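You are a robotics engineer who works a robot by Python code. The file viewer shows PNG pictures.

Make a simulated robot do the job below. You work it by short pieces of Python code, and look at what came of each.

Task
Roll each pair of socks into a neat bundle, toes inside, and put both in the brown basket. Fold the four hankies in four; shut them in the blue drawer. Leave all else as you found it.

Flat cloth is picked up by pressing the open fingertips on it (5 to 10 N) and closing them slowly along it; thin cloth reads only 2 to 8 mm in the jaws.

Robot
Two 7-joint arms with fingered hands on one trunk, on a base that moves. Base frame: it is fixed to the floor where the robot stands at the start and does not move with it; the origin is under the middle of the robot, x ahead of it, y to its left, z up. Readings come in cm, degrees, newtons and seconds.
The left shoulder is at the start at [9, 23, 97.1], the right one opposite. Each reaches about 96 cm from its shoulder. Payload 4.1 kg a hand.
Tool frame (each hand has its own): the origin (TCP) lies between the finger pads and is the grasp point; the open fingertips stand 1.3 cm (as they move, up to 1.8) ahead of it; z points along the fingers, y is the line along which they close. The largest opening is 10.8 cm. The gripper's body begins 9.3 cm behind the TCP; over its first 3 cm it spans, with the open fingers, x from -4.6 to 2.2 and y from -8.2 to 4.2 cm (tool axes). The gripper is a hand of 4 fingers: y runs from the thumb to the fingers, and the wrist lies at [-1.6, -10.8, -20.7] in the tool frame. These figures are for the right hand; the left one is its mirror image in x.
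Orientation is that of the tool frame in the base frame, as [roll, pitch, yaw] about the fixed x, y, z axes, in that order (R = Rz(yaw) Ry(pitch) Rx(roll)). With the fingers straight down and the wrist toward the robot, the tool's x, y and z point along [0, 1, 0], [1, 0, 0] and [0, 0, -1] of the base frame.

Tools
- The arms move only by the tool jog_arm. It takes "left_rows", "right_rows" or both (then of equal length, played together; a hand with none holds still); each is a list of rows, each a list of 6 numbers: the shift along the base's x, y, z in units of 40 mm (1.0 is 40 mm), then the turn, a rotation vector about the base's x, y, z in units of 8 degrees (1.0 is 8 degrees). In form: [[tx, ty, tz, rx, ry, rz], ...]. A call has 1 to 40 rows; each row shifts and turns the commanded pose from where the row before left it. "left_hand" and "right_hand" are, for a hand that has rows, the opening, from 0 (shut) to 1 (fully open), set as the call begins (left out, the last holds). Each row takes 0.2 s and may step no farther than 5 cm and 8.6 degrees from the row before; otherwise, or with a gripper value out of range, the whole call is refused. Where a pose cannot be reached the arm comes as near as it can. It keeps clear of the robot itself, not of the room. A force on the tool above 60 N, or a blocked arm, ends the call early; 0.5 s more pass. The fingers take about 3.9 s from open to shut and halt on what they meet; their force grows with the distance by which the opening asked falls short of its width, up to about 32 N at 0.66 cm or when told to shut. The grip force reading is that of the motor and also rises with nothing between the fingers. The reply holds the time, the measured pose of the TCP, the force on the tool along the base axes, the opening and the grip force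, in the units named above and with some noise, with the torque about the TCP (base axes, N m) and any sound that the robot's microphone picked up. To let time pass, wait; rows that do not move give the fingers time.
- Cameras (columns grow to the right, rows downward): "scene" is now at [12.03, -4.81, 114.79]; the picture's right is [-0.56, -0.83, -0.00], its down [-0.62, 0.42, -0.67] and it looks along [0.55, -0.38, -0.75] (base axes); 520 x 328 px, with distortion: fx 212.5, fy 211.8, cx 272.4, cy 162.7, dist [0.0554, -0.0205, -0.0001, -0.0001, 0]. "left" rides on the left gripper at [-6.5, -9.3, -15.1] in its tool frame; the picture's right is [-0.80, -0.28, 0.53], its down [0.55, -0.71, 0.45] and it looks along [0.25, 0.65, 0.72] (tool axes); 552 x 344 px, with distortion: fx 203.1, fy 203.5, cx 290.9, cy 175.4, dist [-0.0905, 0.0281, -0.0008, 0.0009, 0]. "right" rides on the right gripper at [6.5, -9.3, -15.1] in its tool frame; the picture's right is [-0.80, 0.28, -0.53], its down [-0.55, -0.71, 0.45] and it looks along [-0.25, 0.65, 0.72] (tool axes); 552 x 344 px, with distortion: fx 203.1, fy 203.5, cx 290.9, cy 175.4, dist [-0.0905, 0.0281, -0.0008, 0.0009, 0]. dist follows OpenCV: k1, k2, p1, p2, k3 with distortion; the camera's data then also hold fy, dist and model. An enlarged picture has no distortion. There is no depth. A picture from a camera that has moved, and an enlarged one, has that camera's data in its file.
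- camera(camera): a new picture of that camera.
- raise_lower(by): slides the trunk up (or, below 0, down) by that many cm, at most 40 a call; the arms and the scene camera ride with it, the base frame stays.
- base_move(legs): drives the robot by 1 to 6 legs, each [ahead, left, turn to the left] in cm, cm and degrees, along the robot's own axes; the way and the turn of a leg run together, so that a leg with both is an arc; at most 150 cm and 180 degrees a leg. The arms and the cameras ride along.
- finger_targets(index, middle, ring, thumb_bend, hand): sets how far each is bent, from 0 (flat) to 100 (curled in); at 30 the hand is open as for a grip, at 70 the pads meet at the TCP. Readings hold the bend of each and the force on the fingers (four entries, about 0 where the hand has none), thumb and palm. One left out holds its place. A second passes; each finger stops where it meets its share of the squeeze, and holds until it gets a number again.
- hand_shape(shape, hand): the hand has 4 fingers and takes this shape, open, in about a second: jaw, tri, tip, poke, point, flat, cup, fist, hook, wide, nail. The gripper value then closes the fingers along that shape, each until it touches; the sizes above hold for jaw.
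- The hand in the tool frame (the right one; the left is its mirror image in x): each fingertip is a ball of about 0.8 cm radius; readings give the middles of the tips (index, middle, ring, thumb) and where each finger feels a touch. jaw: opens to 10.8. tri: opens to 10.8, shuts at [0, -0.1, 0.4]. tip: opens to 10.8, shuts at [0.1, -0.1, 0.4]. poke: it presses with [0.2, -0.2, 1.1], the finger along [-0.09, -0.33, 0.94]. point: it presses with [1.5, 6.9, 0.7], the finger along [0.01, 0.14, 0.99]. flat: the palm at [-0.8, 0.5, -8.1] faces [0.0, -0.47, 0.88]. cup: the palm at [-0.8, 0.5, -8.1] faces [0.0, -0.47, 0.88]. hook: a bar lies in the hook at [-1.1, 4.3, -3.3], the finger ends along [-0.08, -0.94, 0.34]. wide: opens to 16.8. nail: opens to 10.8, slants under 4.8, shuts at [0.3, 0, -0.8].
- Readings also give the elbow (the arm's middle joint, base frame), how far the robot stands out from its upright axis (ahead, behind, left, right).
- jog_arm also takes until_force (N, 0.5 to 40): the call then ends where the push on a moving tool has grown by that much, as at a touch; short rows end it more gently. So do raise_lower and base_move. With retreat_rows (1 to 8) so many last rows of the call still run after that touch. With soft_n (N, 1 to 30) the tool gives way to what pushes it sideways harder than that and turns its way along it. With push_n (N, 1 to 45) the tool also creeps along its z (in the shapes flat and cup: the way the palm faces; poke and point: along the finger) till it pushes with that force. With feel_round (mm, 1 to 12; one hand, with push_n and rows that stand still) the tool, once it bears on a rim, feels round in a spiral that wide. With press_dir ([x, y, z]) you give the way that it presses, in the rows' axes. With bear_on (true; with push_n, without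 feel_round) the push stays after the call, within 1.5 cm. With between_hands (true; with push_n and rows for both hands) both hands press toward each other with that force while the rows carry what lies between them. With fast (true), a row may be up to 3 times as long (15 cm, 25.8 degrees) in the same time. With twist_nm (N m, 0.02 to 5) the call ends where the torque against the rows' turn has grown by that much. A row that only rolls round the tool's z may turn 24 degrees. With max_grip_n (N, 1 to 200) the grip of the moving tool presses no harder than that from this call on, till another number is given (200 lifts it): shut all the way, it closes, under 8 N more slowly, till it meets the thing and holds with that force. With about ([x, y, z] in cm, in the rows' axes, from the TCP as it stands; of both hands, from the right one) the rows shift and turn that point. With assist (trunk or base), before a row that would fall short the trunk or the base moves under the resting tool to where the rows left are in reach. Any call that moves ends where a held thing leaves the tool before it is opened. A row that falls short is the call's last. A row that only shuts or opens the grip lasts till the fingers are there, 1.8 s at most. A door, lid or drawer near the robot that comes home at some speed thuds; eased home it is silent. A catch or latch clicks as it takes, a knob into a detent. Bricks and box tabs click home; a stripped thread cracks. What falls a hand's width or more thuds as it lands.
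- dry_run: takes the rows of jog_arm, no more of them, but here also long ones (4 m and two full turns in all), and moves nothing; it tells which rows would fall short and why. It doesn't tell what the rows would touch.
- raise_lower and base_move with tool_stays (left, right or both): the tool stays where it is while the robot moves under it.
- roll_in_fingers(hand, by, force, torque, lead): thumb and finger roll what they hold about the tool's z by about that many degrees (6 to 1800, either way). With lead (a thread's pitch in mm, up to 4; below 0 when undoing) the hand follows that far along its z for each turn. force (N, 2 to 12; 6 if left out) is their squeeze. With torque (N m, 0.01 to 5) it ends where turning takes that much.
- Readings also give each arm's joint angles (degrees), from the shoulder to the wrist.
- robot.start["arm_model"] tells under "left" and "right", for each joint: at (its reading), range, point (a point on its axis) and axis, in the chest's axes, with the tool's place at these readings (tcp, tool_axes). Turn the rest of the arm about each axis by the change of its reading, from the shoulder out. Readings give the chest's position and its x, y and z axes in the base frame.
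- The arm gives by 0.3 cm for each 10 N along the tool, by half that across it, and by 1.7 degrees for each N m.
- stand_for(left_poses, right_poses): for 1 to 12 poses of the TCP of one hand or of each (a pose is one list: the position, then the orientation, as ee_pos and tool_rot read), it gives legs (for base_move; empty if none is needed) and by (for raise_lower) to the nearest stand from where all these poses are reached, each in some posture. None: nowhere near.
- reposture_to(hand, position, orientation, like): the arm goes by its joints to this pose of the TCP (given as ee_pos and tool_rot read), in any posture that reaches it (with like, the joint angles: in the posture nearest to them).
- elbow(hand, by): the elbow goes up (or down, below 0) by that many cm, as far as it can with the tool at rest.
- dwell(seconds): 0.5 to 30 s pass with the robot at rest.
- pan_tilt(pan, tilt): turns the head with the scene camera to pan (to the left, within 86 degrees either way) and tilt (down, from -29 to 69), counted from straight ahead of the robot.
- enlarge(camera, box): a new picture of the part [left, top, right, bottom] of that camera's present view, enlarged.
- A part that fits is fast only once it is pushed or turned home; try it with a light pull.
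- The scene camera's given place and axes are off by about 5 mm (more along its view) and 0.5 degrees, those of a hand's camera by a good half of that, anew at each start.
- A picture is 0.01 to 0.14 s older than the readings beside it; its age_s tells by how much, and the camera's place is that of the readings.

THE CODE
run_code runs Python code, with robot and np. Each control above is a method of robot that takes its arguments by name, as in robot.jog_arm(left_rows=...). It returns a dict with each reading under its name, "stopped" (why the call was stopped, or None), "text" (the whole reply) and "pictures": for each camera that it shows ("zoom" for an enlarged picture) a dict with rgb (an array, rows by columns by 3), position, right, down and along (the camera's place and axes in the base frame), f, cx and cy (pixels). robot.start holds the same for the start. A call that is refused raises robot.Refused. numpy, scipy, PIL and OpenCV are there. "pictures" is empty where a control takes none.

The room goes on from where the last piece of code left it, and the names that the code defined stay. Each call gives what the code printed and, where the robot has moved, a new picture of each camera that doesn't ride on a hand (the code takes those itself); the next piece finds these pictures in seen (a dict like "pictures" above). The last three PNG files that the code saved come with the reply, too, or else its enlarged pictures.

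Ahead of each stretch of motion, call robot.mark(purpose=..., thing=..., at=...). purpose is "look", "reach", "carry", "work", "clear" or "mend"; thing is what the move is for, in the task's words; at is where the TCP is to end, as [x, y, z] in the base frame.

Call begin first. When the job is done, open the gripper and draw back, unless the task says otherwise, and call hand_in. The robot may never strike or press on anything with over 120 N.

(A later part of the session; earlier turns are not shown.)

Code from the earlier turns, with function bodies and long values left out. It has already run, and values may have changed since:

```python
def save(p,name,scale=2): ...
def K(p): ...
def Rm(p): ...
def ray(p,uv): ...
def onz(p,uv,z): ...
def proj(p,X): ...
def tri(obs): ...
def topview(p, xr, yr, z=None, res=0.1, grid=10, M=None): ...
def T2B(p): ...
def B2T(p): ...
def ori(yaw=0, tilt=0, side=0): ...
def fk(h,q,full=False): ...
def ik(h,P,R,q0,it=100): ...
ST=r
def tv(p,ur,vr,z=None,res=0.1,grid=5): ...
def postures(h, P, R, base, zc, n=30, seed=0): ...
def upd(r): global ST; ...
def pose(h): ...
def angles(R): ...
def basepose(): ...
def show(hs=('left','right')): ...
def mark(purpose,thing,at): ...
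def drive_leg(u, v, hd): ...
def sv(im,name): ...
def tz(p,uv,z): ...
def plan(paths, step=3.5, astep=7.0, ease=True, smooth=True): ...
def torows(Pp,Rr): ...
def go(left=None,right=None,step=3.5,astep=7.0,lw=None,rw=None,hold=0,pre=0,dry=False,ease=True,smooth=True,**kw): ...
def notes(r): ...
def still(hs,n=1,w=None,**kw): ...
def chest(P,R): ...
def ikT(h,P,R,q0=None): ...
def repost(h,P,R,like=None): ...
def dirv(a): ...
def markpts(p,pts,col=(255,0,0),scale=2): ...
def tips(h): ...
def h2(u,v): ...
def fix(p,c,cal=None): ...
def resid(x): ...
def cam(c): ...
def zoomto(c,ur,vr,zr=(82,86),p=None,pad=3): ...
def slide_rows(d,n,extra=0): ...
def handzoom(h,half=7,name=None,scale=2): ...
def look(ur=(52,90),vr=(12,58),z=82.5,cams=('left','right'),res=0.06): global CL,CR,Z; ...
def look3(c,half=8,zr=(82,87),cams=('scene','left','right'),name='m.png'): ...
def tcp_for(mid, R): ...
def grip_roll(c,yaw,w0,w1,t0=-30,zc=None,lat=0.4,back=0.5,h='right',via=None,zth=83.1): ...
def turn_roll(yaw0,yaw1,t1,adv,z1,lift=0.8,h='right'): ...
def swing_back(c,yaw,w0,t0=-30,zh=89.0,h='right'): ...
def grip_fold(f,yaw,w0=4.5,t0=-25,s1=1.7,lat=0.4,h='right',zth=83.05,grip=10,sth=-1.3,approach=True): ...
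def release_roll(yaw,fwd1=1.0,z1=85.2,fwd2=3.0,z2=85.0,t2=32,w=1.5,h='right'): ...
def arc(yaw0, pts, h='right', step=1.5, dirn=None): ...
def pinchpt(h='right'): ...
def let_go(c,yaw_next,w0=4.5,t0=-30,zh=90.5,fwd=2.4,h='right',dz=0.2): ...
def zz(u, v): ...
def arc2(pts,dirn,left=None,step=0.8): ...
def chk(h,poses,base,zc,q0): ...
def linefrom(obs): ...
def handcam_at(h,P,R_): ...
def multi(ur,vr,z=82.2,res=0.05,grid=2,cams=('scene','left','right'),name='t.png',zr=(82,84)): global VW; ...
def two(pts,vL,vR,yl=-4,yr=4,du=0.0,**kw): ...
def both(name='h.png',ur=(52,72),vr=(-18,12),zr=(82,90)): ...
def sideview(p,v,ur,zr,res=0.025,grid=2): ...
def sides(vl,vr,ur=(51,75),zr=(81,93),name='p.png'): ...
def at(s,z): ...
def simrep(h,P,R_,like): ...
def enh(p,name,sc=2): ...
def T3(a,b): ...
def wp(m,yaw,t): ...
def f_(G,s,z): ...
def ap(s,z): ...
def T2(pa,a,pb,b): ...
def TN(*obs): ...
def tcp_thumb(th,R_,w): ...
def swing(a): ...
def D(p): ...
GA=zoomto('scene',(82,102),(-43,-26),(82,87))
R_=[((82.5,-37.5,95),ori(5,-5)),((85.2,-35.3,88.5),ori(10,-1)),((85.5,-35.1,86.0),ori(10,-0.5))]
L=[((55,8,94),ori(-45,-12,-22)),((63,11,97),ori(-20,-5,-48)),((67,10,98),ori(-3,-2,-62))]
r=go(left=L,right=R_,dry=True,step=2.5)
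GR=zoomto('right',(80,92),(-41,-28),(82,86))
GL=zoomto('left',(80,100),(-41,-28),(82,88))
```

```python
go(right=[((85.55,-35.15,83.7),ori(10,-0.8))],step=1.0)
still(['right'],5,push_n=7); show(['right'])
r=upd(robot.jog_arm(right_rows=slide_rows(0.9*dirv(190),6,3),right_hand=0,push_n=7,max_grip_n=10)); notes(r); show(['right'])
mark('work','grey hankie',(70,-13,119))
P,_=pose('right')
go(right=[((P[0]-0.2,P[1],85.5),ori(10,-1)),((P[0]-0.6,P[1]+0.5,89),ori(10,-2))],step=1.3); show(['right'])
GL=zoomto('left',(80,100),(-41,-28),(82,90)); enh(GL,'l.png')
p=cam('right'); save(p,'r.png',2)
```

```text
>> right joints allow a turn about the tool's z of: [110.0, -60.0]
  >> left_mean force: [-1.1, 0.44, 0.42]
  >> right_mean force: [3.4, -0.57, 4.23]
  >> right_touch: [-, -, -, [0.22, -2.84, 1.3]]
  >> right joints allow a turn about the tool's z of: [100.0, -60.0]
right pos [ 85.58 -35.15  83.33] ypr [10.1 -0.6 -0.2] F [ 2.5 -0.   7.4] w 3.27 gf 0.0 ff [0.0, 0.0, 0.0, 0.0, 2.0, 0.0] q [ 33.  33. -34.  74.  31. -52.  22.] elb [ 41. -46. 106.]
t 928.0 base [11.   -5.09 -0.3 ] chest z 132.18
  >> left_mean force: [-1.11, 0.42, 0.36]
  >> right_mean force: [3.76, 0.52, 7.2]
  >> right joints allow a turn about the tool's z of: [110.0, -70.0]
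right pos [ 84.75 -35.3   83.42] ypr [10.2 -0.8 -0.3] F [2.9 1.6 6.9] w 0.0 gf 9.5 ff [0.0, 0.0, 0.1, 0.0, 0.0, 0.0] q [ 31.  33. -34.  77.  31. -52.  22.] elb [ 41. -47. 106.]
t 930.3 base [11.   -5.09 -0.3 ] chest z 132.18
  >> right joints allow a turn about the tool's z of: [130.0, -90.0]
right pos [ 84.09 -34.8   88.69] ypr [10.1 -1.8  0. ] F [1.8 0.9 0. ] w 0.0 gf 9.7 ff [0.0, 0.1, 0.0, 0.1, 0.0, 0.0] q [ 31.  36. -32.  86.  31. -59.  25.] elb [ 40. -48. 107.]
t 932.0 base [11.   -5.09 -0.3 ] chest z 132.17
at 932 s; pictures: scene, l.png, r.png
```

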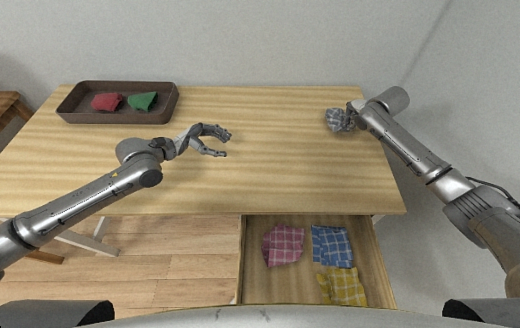

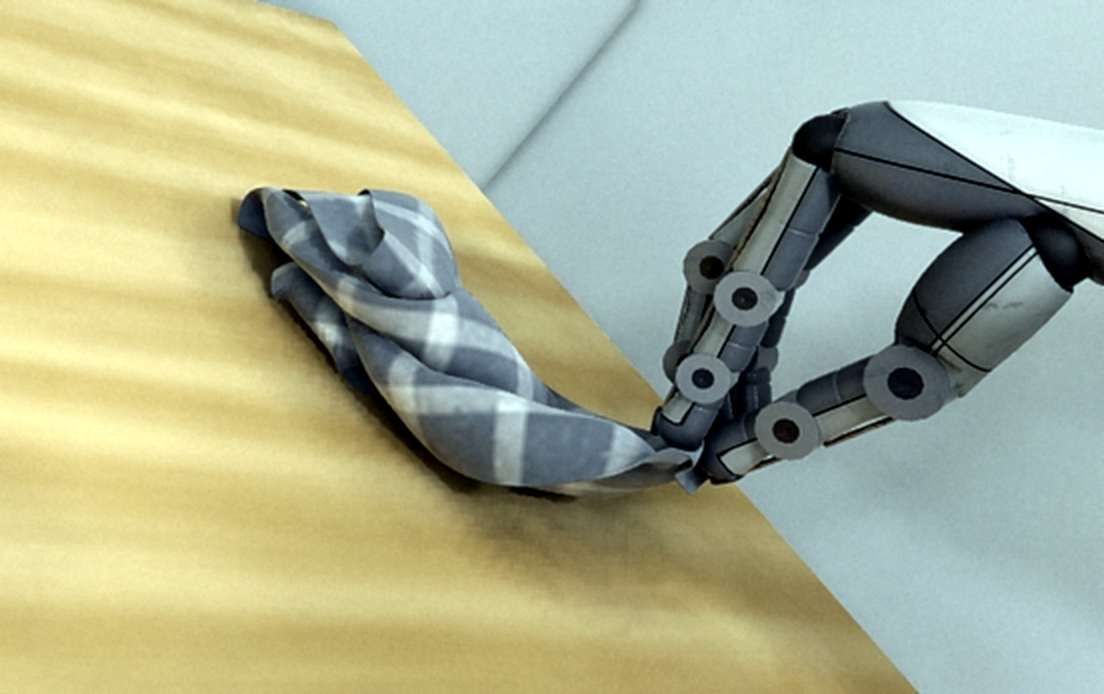

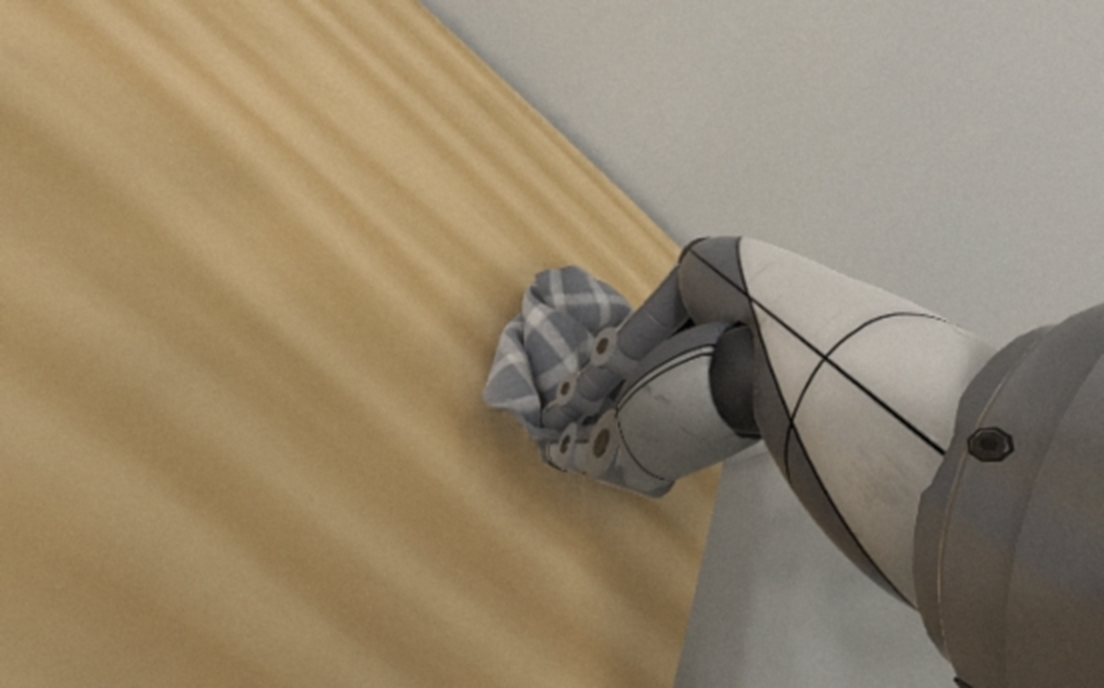

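```python
R_=[((83.5,-33,100),ori(10,-6)),((79,-25,113),ori(10,-15)),((72,-14,119),ori(10,-22))]
r=go(right=R_,dry=True,step=3)
if 'every row' in r['text']:
    go(right=R_,step=3); show(['left','right'])
    import time; time.sleep(1.5)
GA=zoomto('scene',(64,80),(-24,-4),(83,119)); enh(GA,'z.png')
GL=zoomto('left',(64,80),(-24,-4),(83,112)); enh(GL,'l.png')
p=cam('right'); save(p,'r.png',2)
```

```text
16 rows; every row is in reach
right fingertips at the last pose, as now bent (base frame): [[66.0, -32.0, 118.7], [66.0, -33.9, 118.5], [65.4, -35.5, 119.0], [64.8, -32.7, 118.2]]
  >> right joints allow a turn about the tool's z of: [20.0, -260.0]
left pos [67.04 10.04 97.94] ypr [ -2.9  -1.9 -62.2] F [-0.1 -2.1 -0.4] w 4.72 gf 0.0 ff [0.0, 0.1, 0.0, 0.1, 0.0, 0.0] q [ 14.  55. -40. 118.  58. -18.  62.] elb [ 28.  48. 110.]
right pos [ 72.04 -13.96 118.98] ypr [  9.5 -21.9   0.3] F [ 2.2 -0.  -0.1] w 0.0 gf 10.0 ff [0.1, 0.0, 0.0, 0.1, 0.0, 0.0] q [  45.   28.  -38.  133.   11. -101.   52.] elb [ 48. -42. 110.]
t 935.8 base [11.   -5.09 -0.3 ] chest z 132.21
at 940 s; pictures: scene, z.png, l.png, r.png
```

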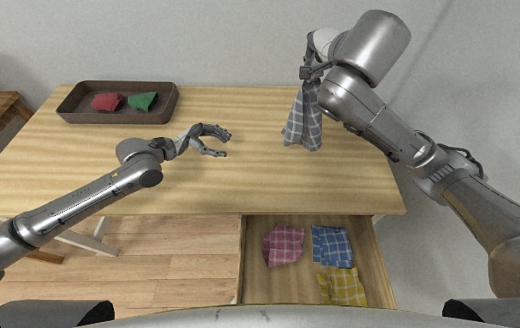

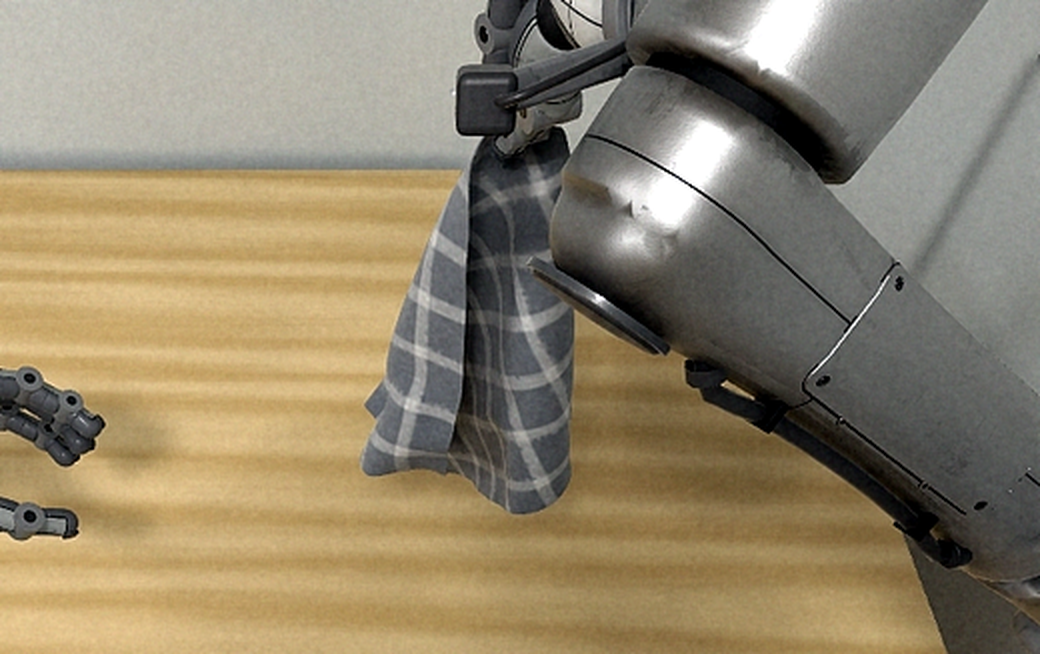

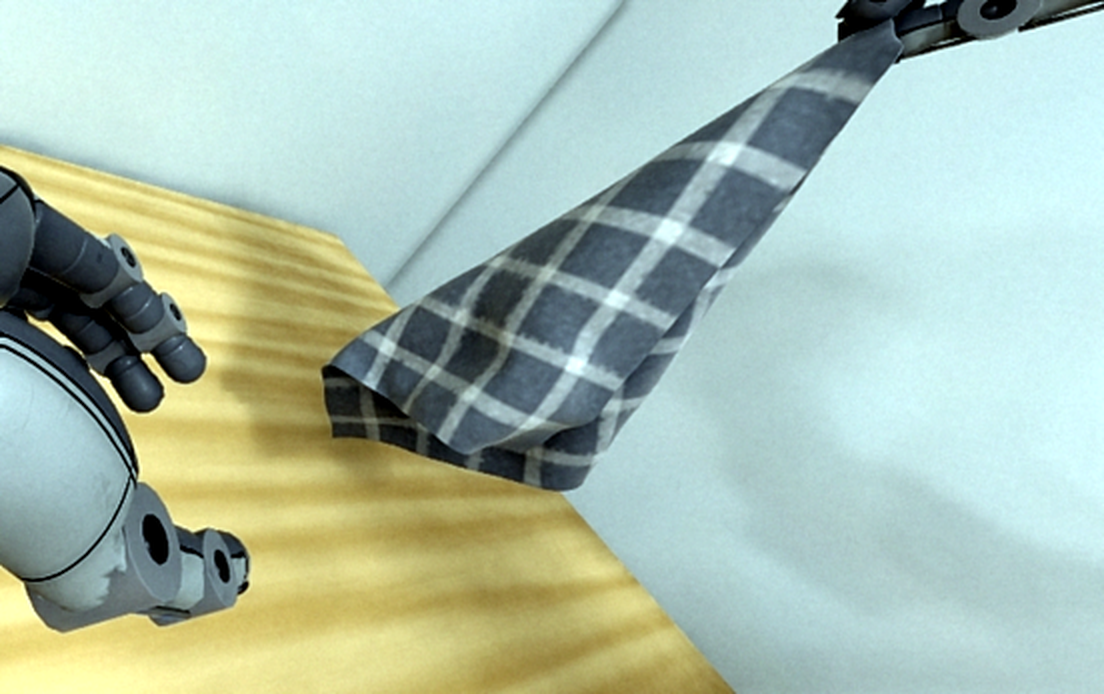

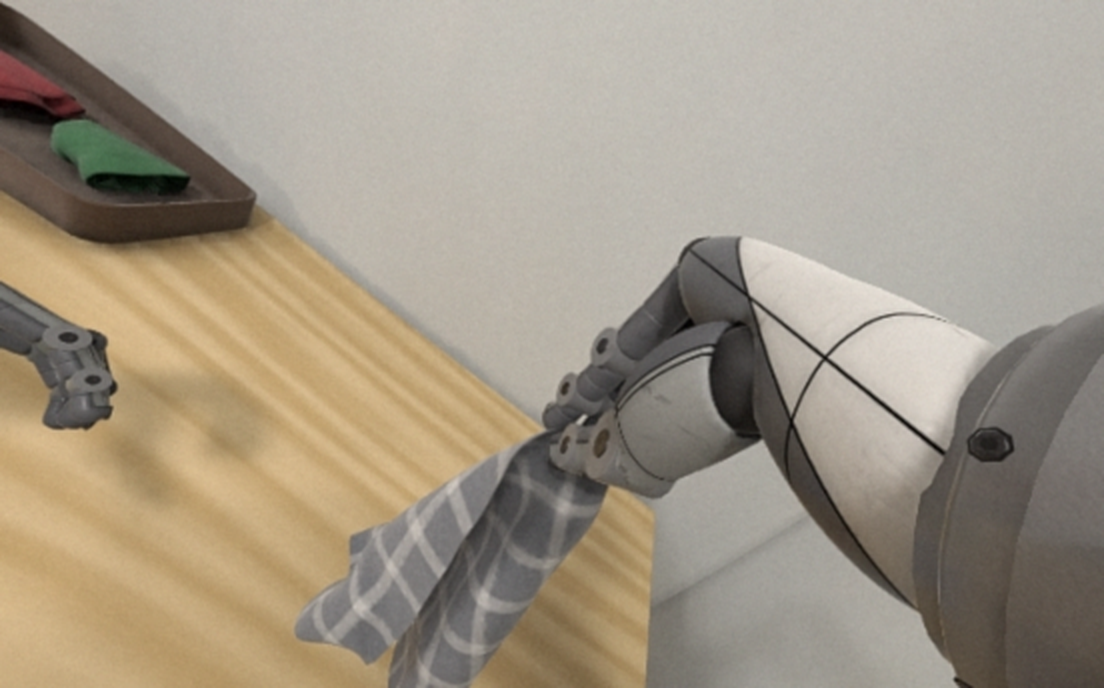

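```python
GA=zoomto('scene',(68,84),(-22,-4),(86,102)); enh(GA,'z.png')
GL=zoomto('left',(68,82),(-20,-6),(87,102)); enh(GL,'l.png')
GR=zoomto('right',(68,82),(-20,-6),(90,102)); enh(GR,'r.png')
```

```text
at 941 s; pictures: z.png, l.png, r.png
```

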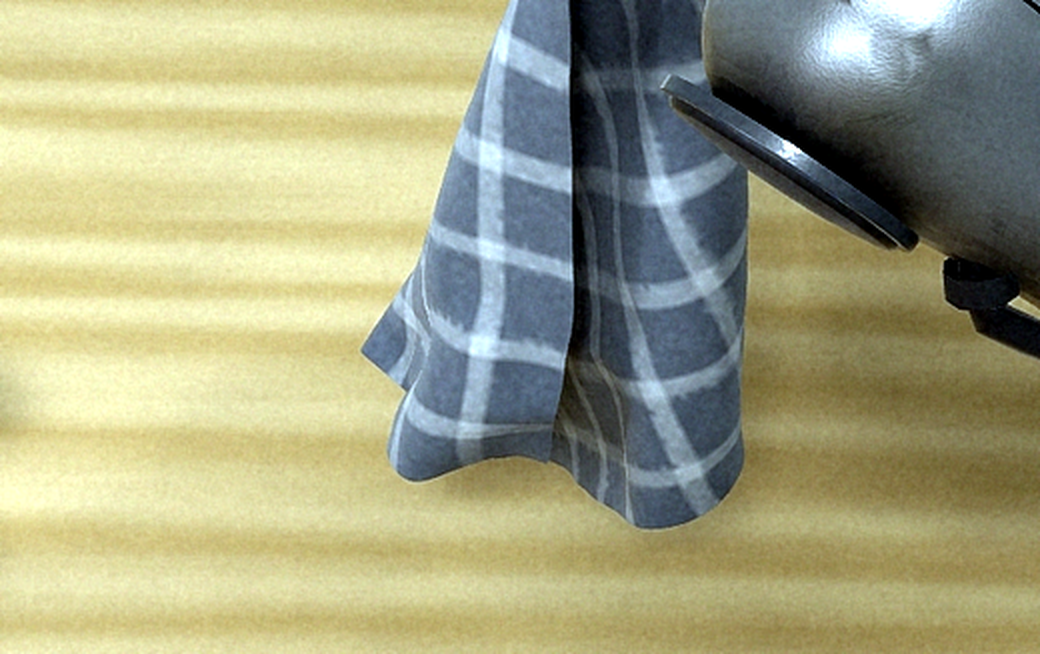

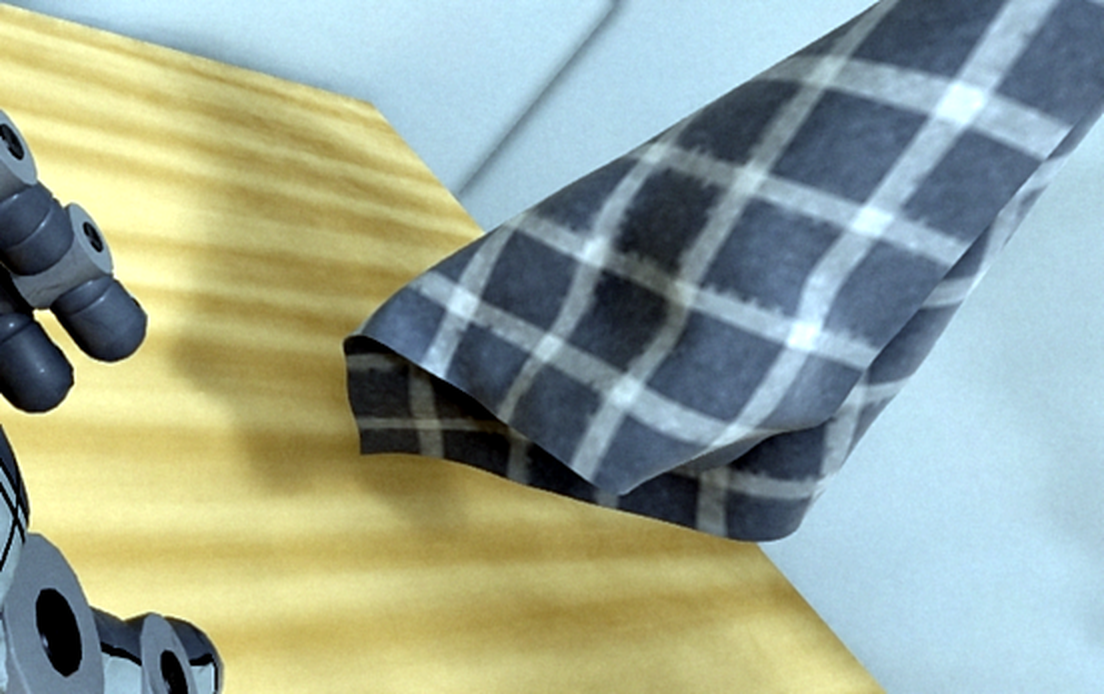

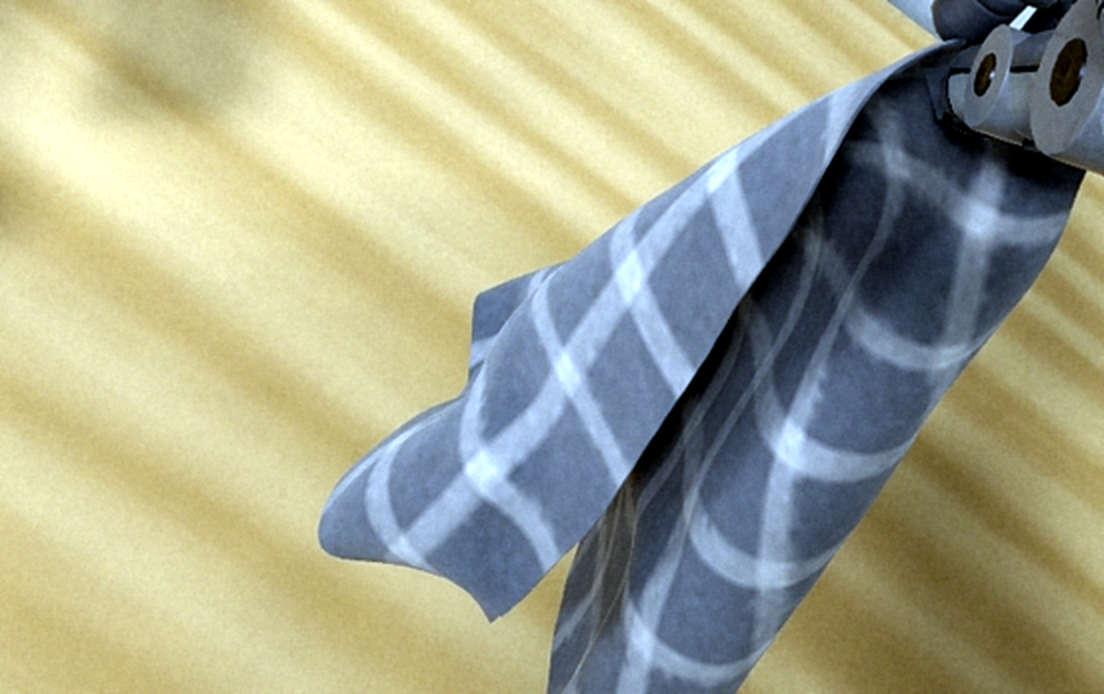

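```python
pts={'B':((549,462),(829,422),(492,622)),
'x11':((474,430),(722,438),(402,550)),
'x12':((485,345),(803,332),(484,470)),
'x13':((490,248),(868,220),(567,375)),
'x14':((490,160),(963,103),(628,272)),
'e2':((567,357),(873,362),(552,555)),
'e3':((572,270),(965,258),(622,475)),
'e4':((572,183),(1058,145),(690,385))}
for k,(a,l,r_) in pts.items(): print(k,TN((GA,a),(GL,l),(GR,r_)))
print('e1',TN((GA,(553,428)),(GL,(829,422))))
print('bot lobe',TN((GA,(410,482)),(GL,(622,493))))
print('x21',TN((GA,(403,420)),(GL,(625,395))))
print('lobe2',TN((GA,(362,350)),(GL,(346,340))))
print('right lobe',TN((GA,(650,528)),(GL,(775,541))), TN((GA,(680,475)),(GL,(820,487))))
```

```text
B (array([ 66.4, -13.8, 100.1]), [0.9, 0.75, 0.16])
x11 (array([ 67.4, -11.2,  99. ]), [0.21, 0.18, 0.28])
x12 (array([ 68.2, -11.5, 102.4]), [0.1, 0.25, 0.25])
x13 (array([ 69.3, -11.5, 105.6]), [0.08, 0.24, 0.3])
x14 (array([ 69.8, -11.1, 109. ]), [0.12, 0.24, 0.16])
e2 (array([ 67.4, -14. , 102.6]), [0.18, 0.08, 0.2])
e3 (array([ 67.9, -13.8, 106.1]), [0.11, 0.13, 0.19])
e4 (array([ 68.5, -13.5, 109.3]), [0.04, 0.22, 0.19])
e1 (array([ 66.8, -13.9, 100.5]), [0.27, 0.27])
bot lobe (array([67.6, -9.4, 96.4]), [0.1, 0.1])
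x21 (array([69.2, -9.1, 98.2]), [0.42, 0.42])
lobe2 (array([77.2, -8.2, 92.4]), [0.01, 0.01])
right lobe (array([ 66.1, -17.8,  95.6]), [0.09, 0.09]) (array([ 66.8, -18.5,  97.6]), [0.06, 0.06])
at 941 s; pictures: none, as the robot has not moved
```

```python
chk('right',[((71,-12,118.5),ori(30,-20)),((69,-10,118),ori(60,-18)),((67,-9,118),ori(90,-15)),((67,-9,118),ori(110,-10)),((70,-13,108),ori(100,-5)),((78,-15,106),ori(95,0)),((58,-15,96),ori(95,0)),((70,-15,84.5),ori(95,0))],basepose(),132.2,ST['right_joint angles'])
R_=[((71,-12,118.5),ori(30,-20)),((69,-10,118),ori(60,-18)),((67,-9,118),ori(90,-15))]
r=go(right=R_,dry=True,step=2,astep=5)
```

```text
r [ 71.  -12.  118.5] [ 30. -20.   0.] q [ 43.  33. -32. 133.  30. -87.  39.] e 0.0 elb [ 46. -45. 111.] wr [ 57. -22. 134.]
r [ 69 -10 118] [ 60. -18.   0.] q [ 45.  40. -28. 128.  63. -72.  13.] e 0.0 elb [ 46. -49. 115.] wr [ 62. -25. 134.]
r [ 67  -9 118] [ 90. -15.   0.] q [ 53.  41. -28. 116.  95. -75. -19.] e 0.0 elb [ 49. -48. 119.] wr [ 69. -25. 135.]
r [ 67  -9 118] [110. -10.  -0.] q [ 60.  38. -31. 104. 107. -87. -37.] e 0.0 elb [ 52. -45. 122.] wr [ 73. -22. 137.]
r [ 70 -13 108] [100.  -5.   0.] q [ 52.  40. -36. 103.  95. -82. -39.] e 0.0 elb [ 49. -47. 118.] wr [ 74. -25. 128.]
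r [ 78 -15 106] [95.  0.  0.] q [ 58.  36. -39.  86.  91. -83. -45.] e 0.0 elb [ 52. -44. 120.] wr [ 81. -26. 127.]
r [ 58 -15  96] [95.  0.  0.] q [ 33.  45. -44. 125.  76. -73. -28.] e 0.0 elb [ 40. -52. 111.] wr [ 61. -26. 117.]
r [ 70.  -15.   84.5] [95.  0.  0.] q [ 39.  33. -48.  89.  80. -67. -52.] e 0.0 elb [ 44. -45. 109.] wr [ 73. -26. 105.]
18 rows; every row is in reach
right fingertips at the last pose, as now bent (base frame): [[61.3, -26.2, 117.7], [63.1, -26.7, 117.6], [64.7, -27.3, 118.0], [61.7, -27.6, 117.3]]
at 941 s; pictures: scene
```

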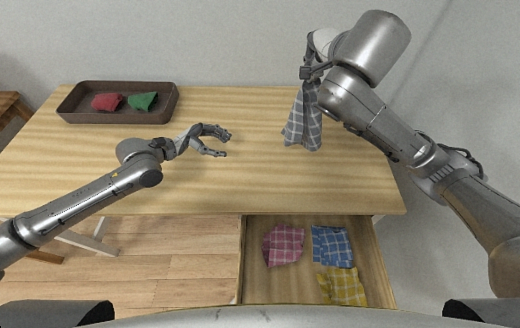

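```python
R_=[((71,-12,118.8),ori(30,-20)),((69,-10,118.6),ori(60,-15)),((67,-9,118.5),ori(90,-10))]
r=go(right=R_,dry=True,step=2,astep=5)
if 'every row' in r['text']:
    go(right=R_,step=2,astep=5,hold=3); show(['right']); time.sleep(1.5)
GA=zoomto('scene',(58,78),(-19,1),(84,112)); enh(GA,'z.png')
GL=zoomto('left',(58,78),(-16,-2),(86,112)); enh(GL,'l.png')
GR=cam('right'); enh(GR,'r.png')
```

```text
18 rows; every row is in reach
right fingertips at the last pose, as now bent (base frame): [[61.2, -26.2, 118.2], [63.1, -26.7, 118.1], [64.7, -27.3, 118.5], [61.7, -27.6, 117.9]]
  >> left_mean force: [-1.08, -1.69, -0.54]
  >> right_mean force: [3.36, -1.09, 0.64]
  >> right joints allow a turn about the tool's z of: [160.0, -170.0]
right pos [ 66.93  -8.93 118.58] ypr [ 90.1 -10.3   0.2] F [ 3.6 -0.2  0.6] w 0.0 gf 9.9 ff [0.0, 0.0, 0.0, 0.1, 0.0, 0.0] q [ 54.  39. -27. 117.  92. -82. -15.] elb [ 51. -47. 119.]
t 945.8 base [11.   -5.09 -0.3 ] chest z 132.18
at 950 s; pictures: scene, z.png, l.png, r.png
```

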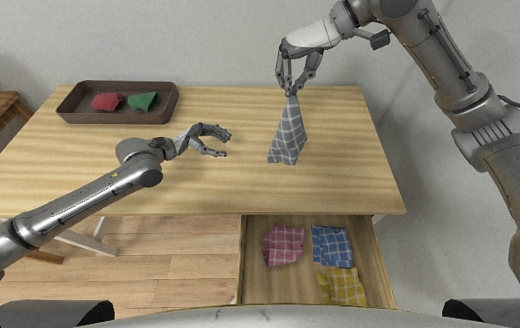

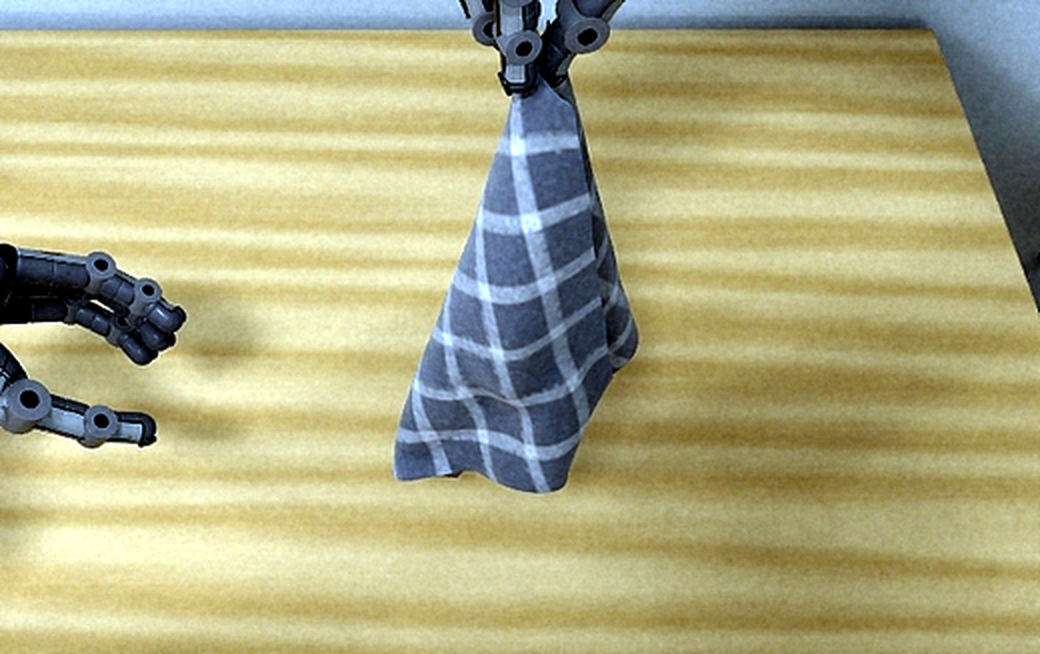

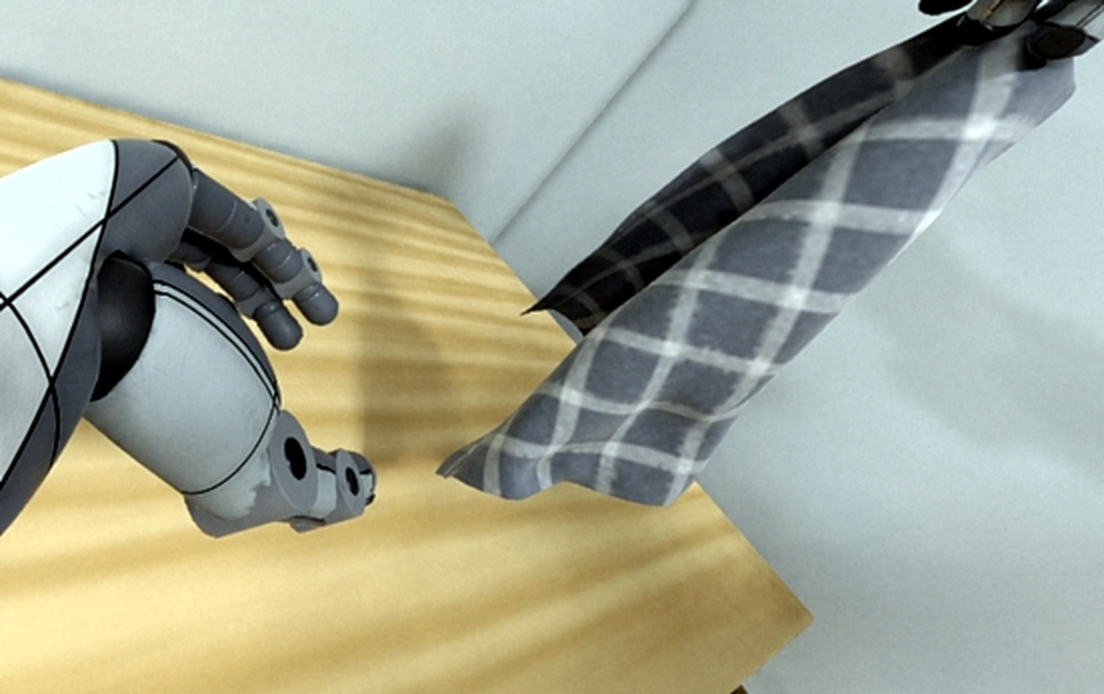

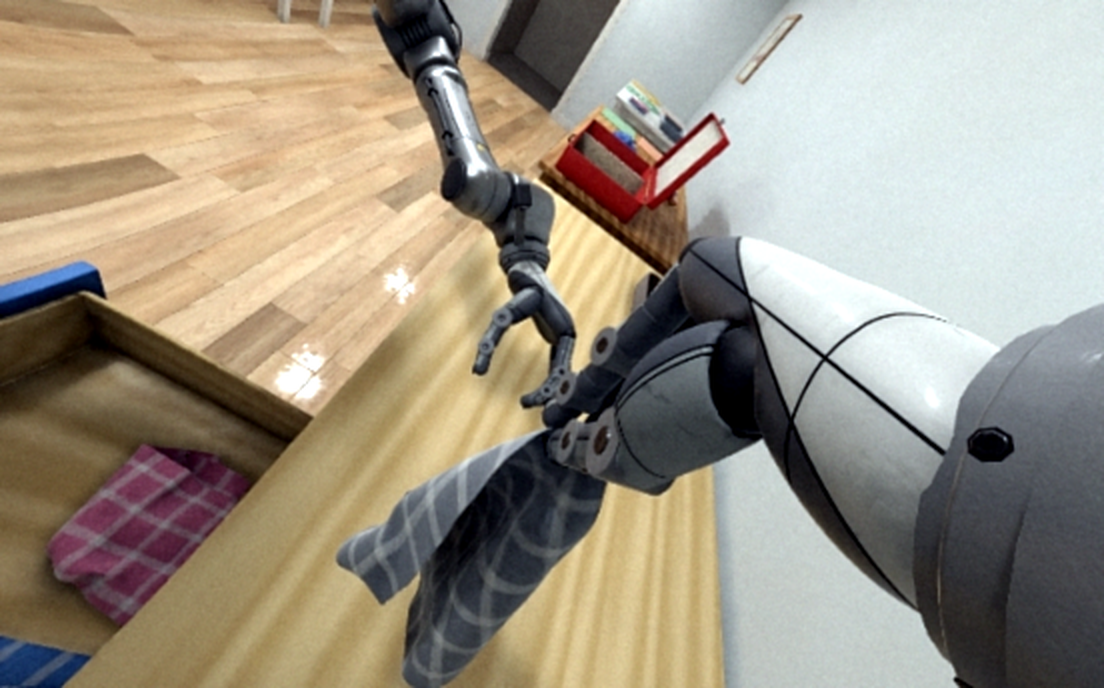

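```python
d=B2T(ray(GL,h2(522,315)))[0]; o=B2T(GL['position']); print(o,d)
for t in (24,26,28,30,32,34,36,38,40,42): 
    X=o+t*d; print(t,X.round(1),np.linalg.norm(X-[66.9,-8.9,118.3]).round(1))
X=o+36*d
V1=zoomto('left',(X[0]-4,X[0]+4),(X[1]-5,X[1]+4),(X[2]-3,X[2]+9)); enh(V1,'l.png')
```

```text
[ 57.91  20.89 110.58] [ 0.42 -0.83 -0.37]
24 [ 67.9   1.  101.7] 19.4
26 [ 68.7  -0.7 100.9] 19.3
28 [ 69.6  -2.3 100.2] 19.5
30 [70.4 -4.  99.4] 19.8
32 [71.2 -5.7 98.7] 20.3
34 [72.1 -7.3 97.9] 21.1
36 [72.9 -9.  97.2] 21.9
38 [ 73.7 -10.6  96.5] 22.9
40 [ 74.6 -12.3  95.7] 24.1
42 [ 75.4 -14.   95. ] 25.3
at 954 s; pictures: l.png
```

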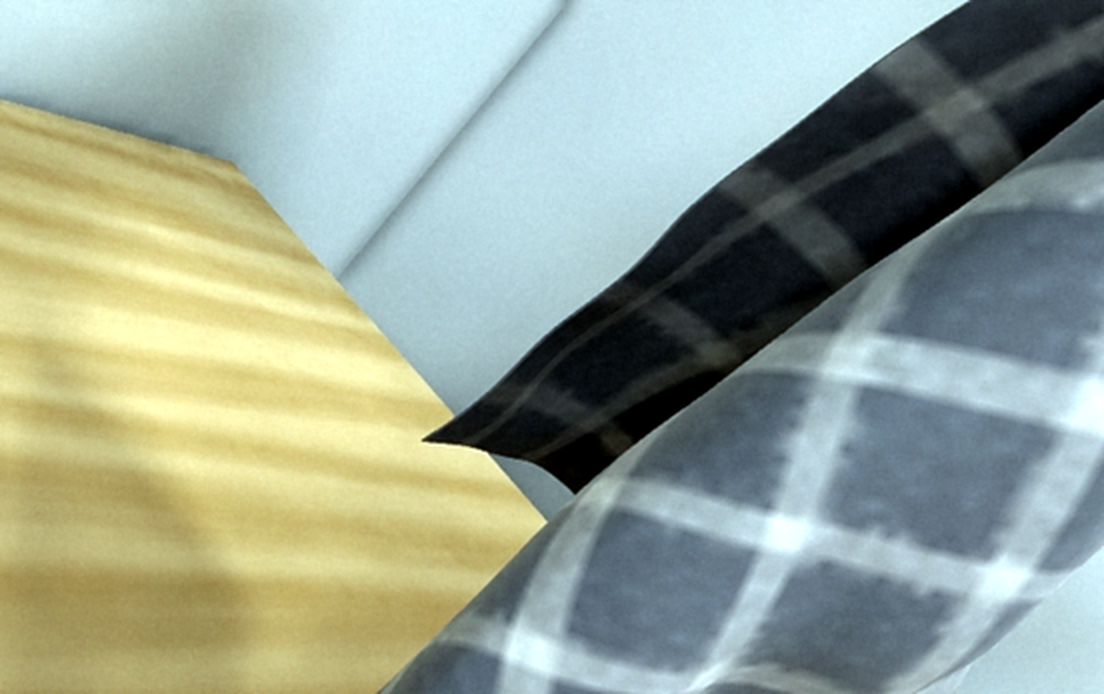

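```python
mark('reach','grey hankie',(73,-10,98.5))
L=[((72,6,98.5),ori(-10,-2,-63)),((75,1.5,98.8),ori(-15,-2,-63))]
r=go(left=L,dry=True,step=2)
if 'every row' in r['text']:
    go(left=L,step=2,lw=3.6); show(['left'])
V2=zoomto('left',(69,77),(-15,-5),(94,106)); enh(V2,'l.png')
GA=zoomto('scene',(58,78),(-19,3),(84,112)); enh(GA,'z.png')
p=cam('left'); enh(p,'l2.png')
```

```text
7 rows; every row is in reach
left fingertips at the last pose, as now bent (base frame): [[75.0, -21.2, 99.5], [75.4, -20.4, 97.9], [76.2, -19.5, 96.4], [69.8, -17.2, 98.3]]
  >> left joints allow a turn about the tool's z of: [0.0, 0.0]
left pos [74.96  1.41 98.79] ypr [-15.2  -2.  -63.2] F [ 0.1 -1.1 -0.7] w 3.62 gf 0.0 ff [0.0, 0.1, 0.0, 0.1, 0.0, 0.0] q [ 38.  49. -52. 100.  97. -21.  32.] elb [ 42.  43. 114.]
t 956.0 base [11.   -5.09 -0.3 ] chest z 132.18
at 959 s; pictures: scene, l.png, z.png, l2.png
```

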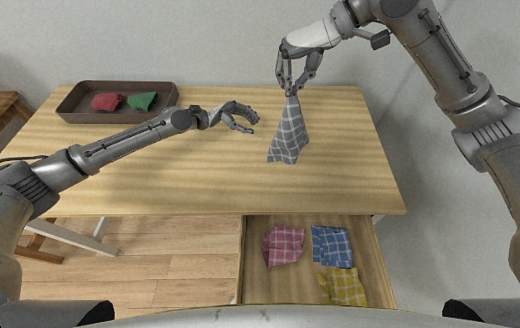

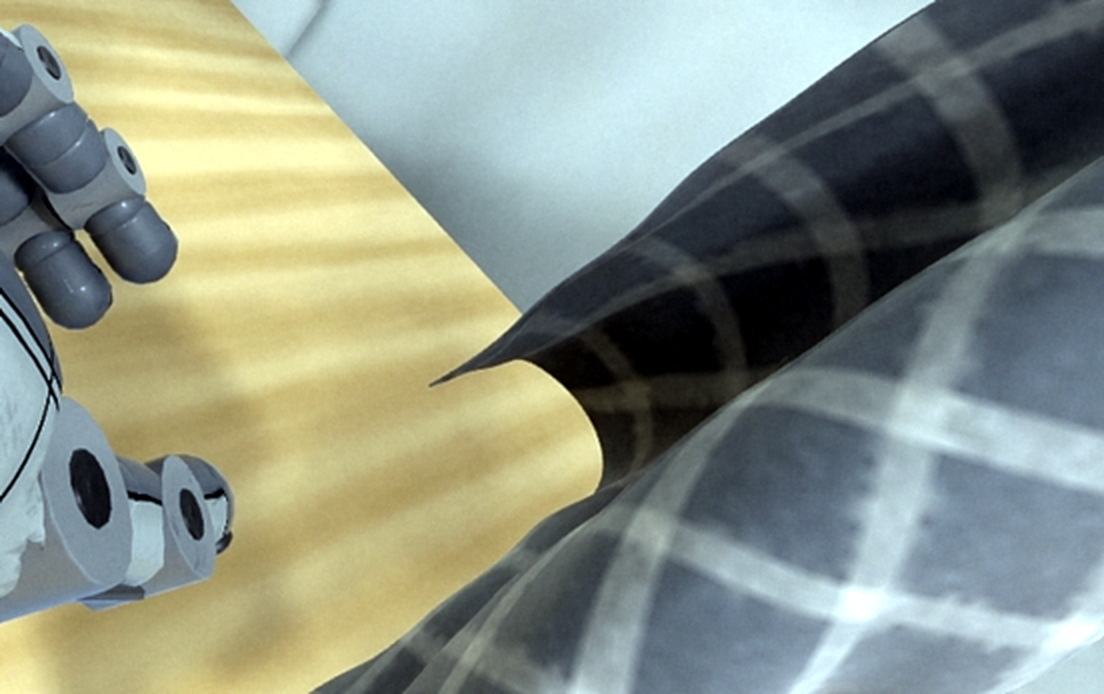

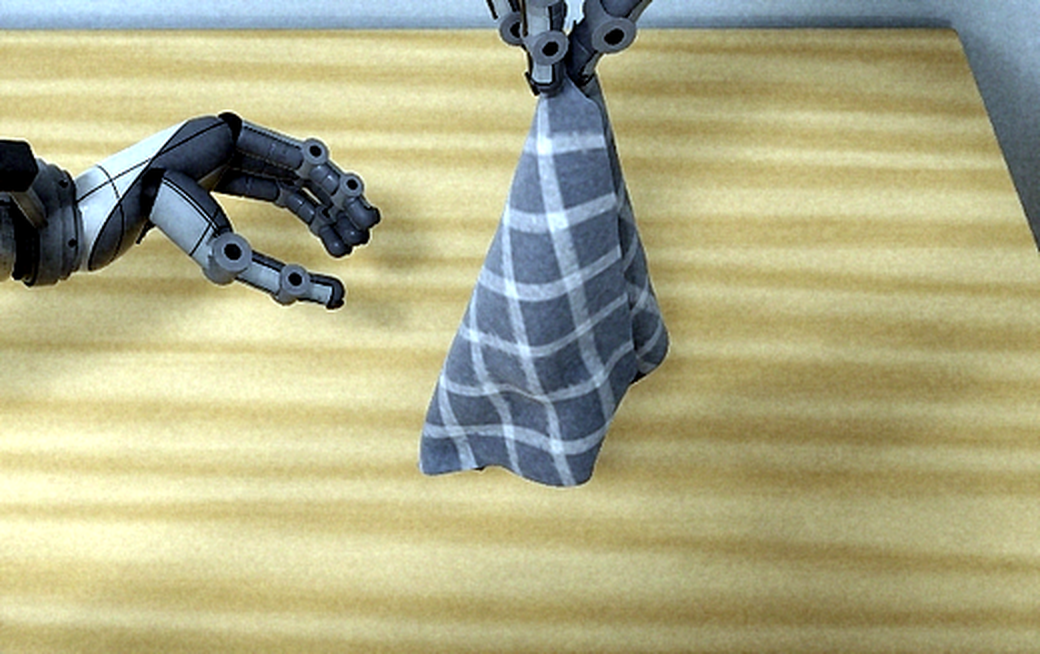

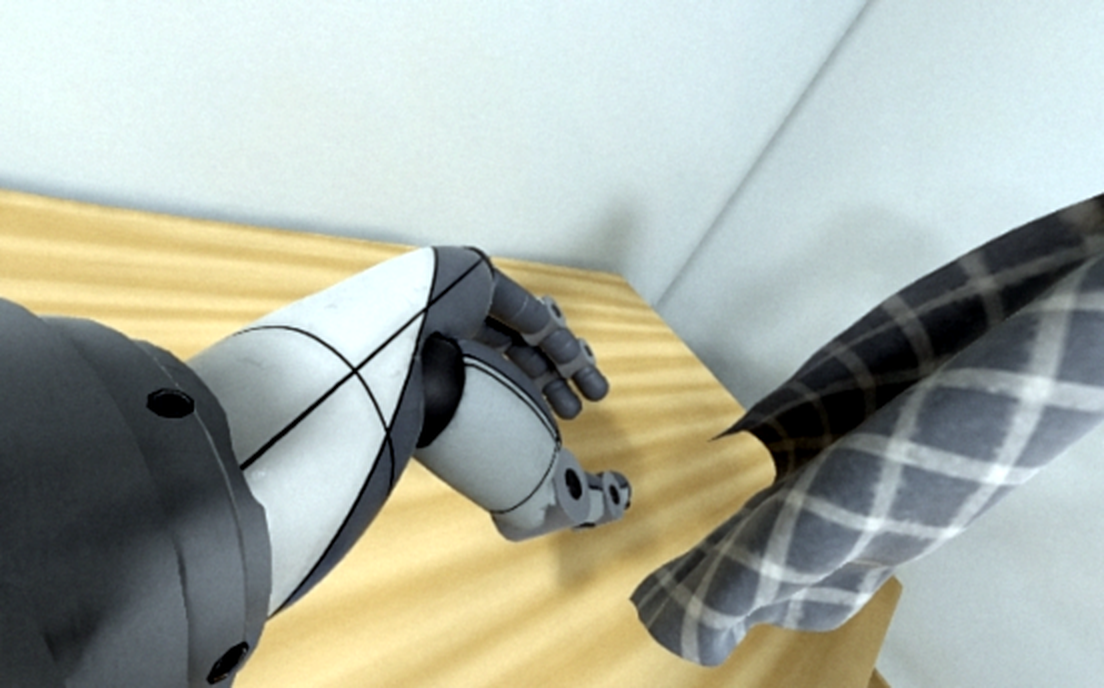

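```python
print('D',TN((V1,(421,440)),(V2,(429,386))))
print('bot s1',TN((V1,(470,447)),(V2,(490,364))))
print('x s2',TN((V1,(770,205)),(V2,(765,160))))
print('x s3',TN((V1,(950,103)),(V2,(935,72))))
print('e s2',TN((V1,(735,172)),(V2,(735,142))))
print('e s3',TN((V1,(900,50)),(V2,(895,28))))
print('wall',TN((V1,(785,532)),(V2,(860,607))), TN((V1,(530,655)),(V2,(655,530))), TN((V1,(850,355)),(V2,(920,415))))
print('C',TN((GL,(437,473)),(p,(631,598))), 'lobe2',TN((GL,(520,499)),(p,(715,665)),(GA,(425,473))))
```

```text
D (array([73.3, -9.3, 97.3]), [0.06, 0.06])
bot s1 (array([ 73.3, -11.8,  97.5]), [0.23, 0.23])
x s2 (array([ 72.4, -11.5, 106.3]), [0.03, 0.03])
x s3 (array([ 71.5, -12.1, 109.7]), [0.08, 0.08])
e s2 (array([ 72.8, -10. , 106.6]), [0.02, 0.02])
e s3 (array([ 72.4, -10.6, 110. ]), [0.09, 0.09])
wall (array([ 65.4,  -5.9, 103. ]), [0.03, 0.03]) (array([ 67.9, -11.1,  96.9]), [1.47, 1.47]) (array([ 67.1,  -6.4, 105.9]), [0.03, 0.03])
C (array([68.6, -7. , 85.9]), [0.34, 0.34]) lobe2 (array([63.7, -3.6, 93. ]), [0.37, 0.35, 0.04])
at 959 s; pictures: none, as the robot has not moved
```

```python
L=[((74.4,-4,99.1),ori(-21,-2,-64)),((73.4,-10.6,99.1),ori(-23,-2,-65))]
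r=go(left=L,dry=True,step=1.3)
if 'every row' in r['text']:
    go(left=L,step=1.3,hold=1); show(['left']); print(tips('left'))
V3=zoomto('left',(70,77),(-14,-7),(95,104)); enh(V3,'l.png')
GA=zoomto('scene',(58,78),(-19,3),(84,112)); enh(GA,'z.png')
GR=zoomto('right',(68,78),(-15,-5),(94,104)); enh(GR,'r.png')
```

```text
11 rows; every row is in reach
left fingertips at the last pose, as now bent (base frame): [[69.5, -32.1, 99.8], [70.0, -31.5, 98.2], [70.8, -30.8, 96.7], [65.8, -28.5, 98.7]]
  >> left joints allow a turn about the tool's z of: [0.0, 0.0]
left pos [ 73.48 -10.56  99.07] ypr [-22.8  -2.2 -64.6] F [-0.7 -0.1 -0.1] w 3.62 gf 0.1 ff [0.1, 0.0, 0.0, 0.1, 0.0, 0.1] q [ 45.  37. -58.  96.  92. -22.  36.] elb [ 47.  36. 112.]
t 965.1 base [11.   -5.09 -0.3 ] chest z 132.18
[[ 75.61 -12.27  99.7 ]
 [ 75.93 -11.51  98.25]
 [ 76.49 -10.6   96.65]
 [ 71.02  -9.78  98.71]]
at 968 s; pictures: scene, l.png, z.png, r.png
```

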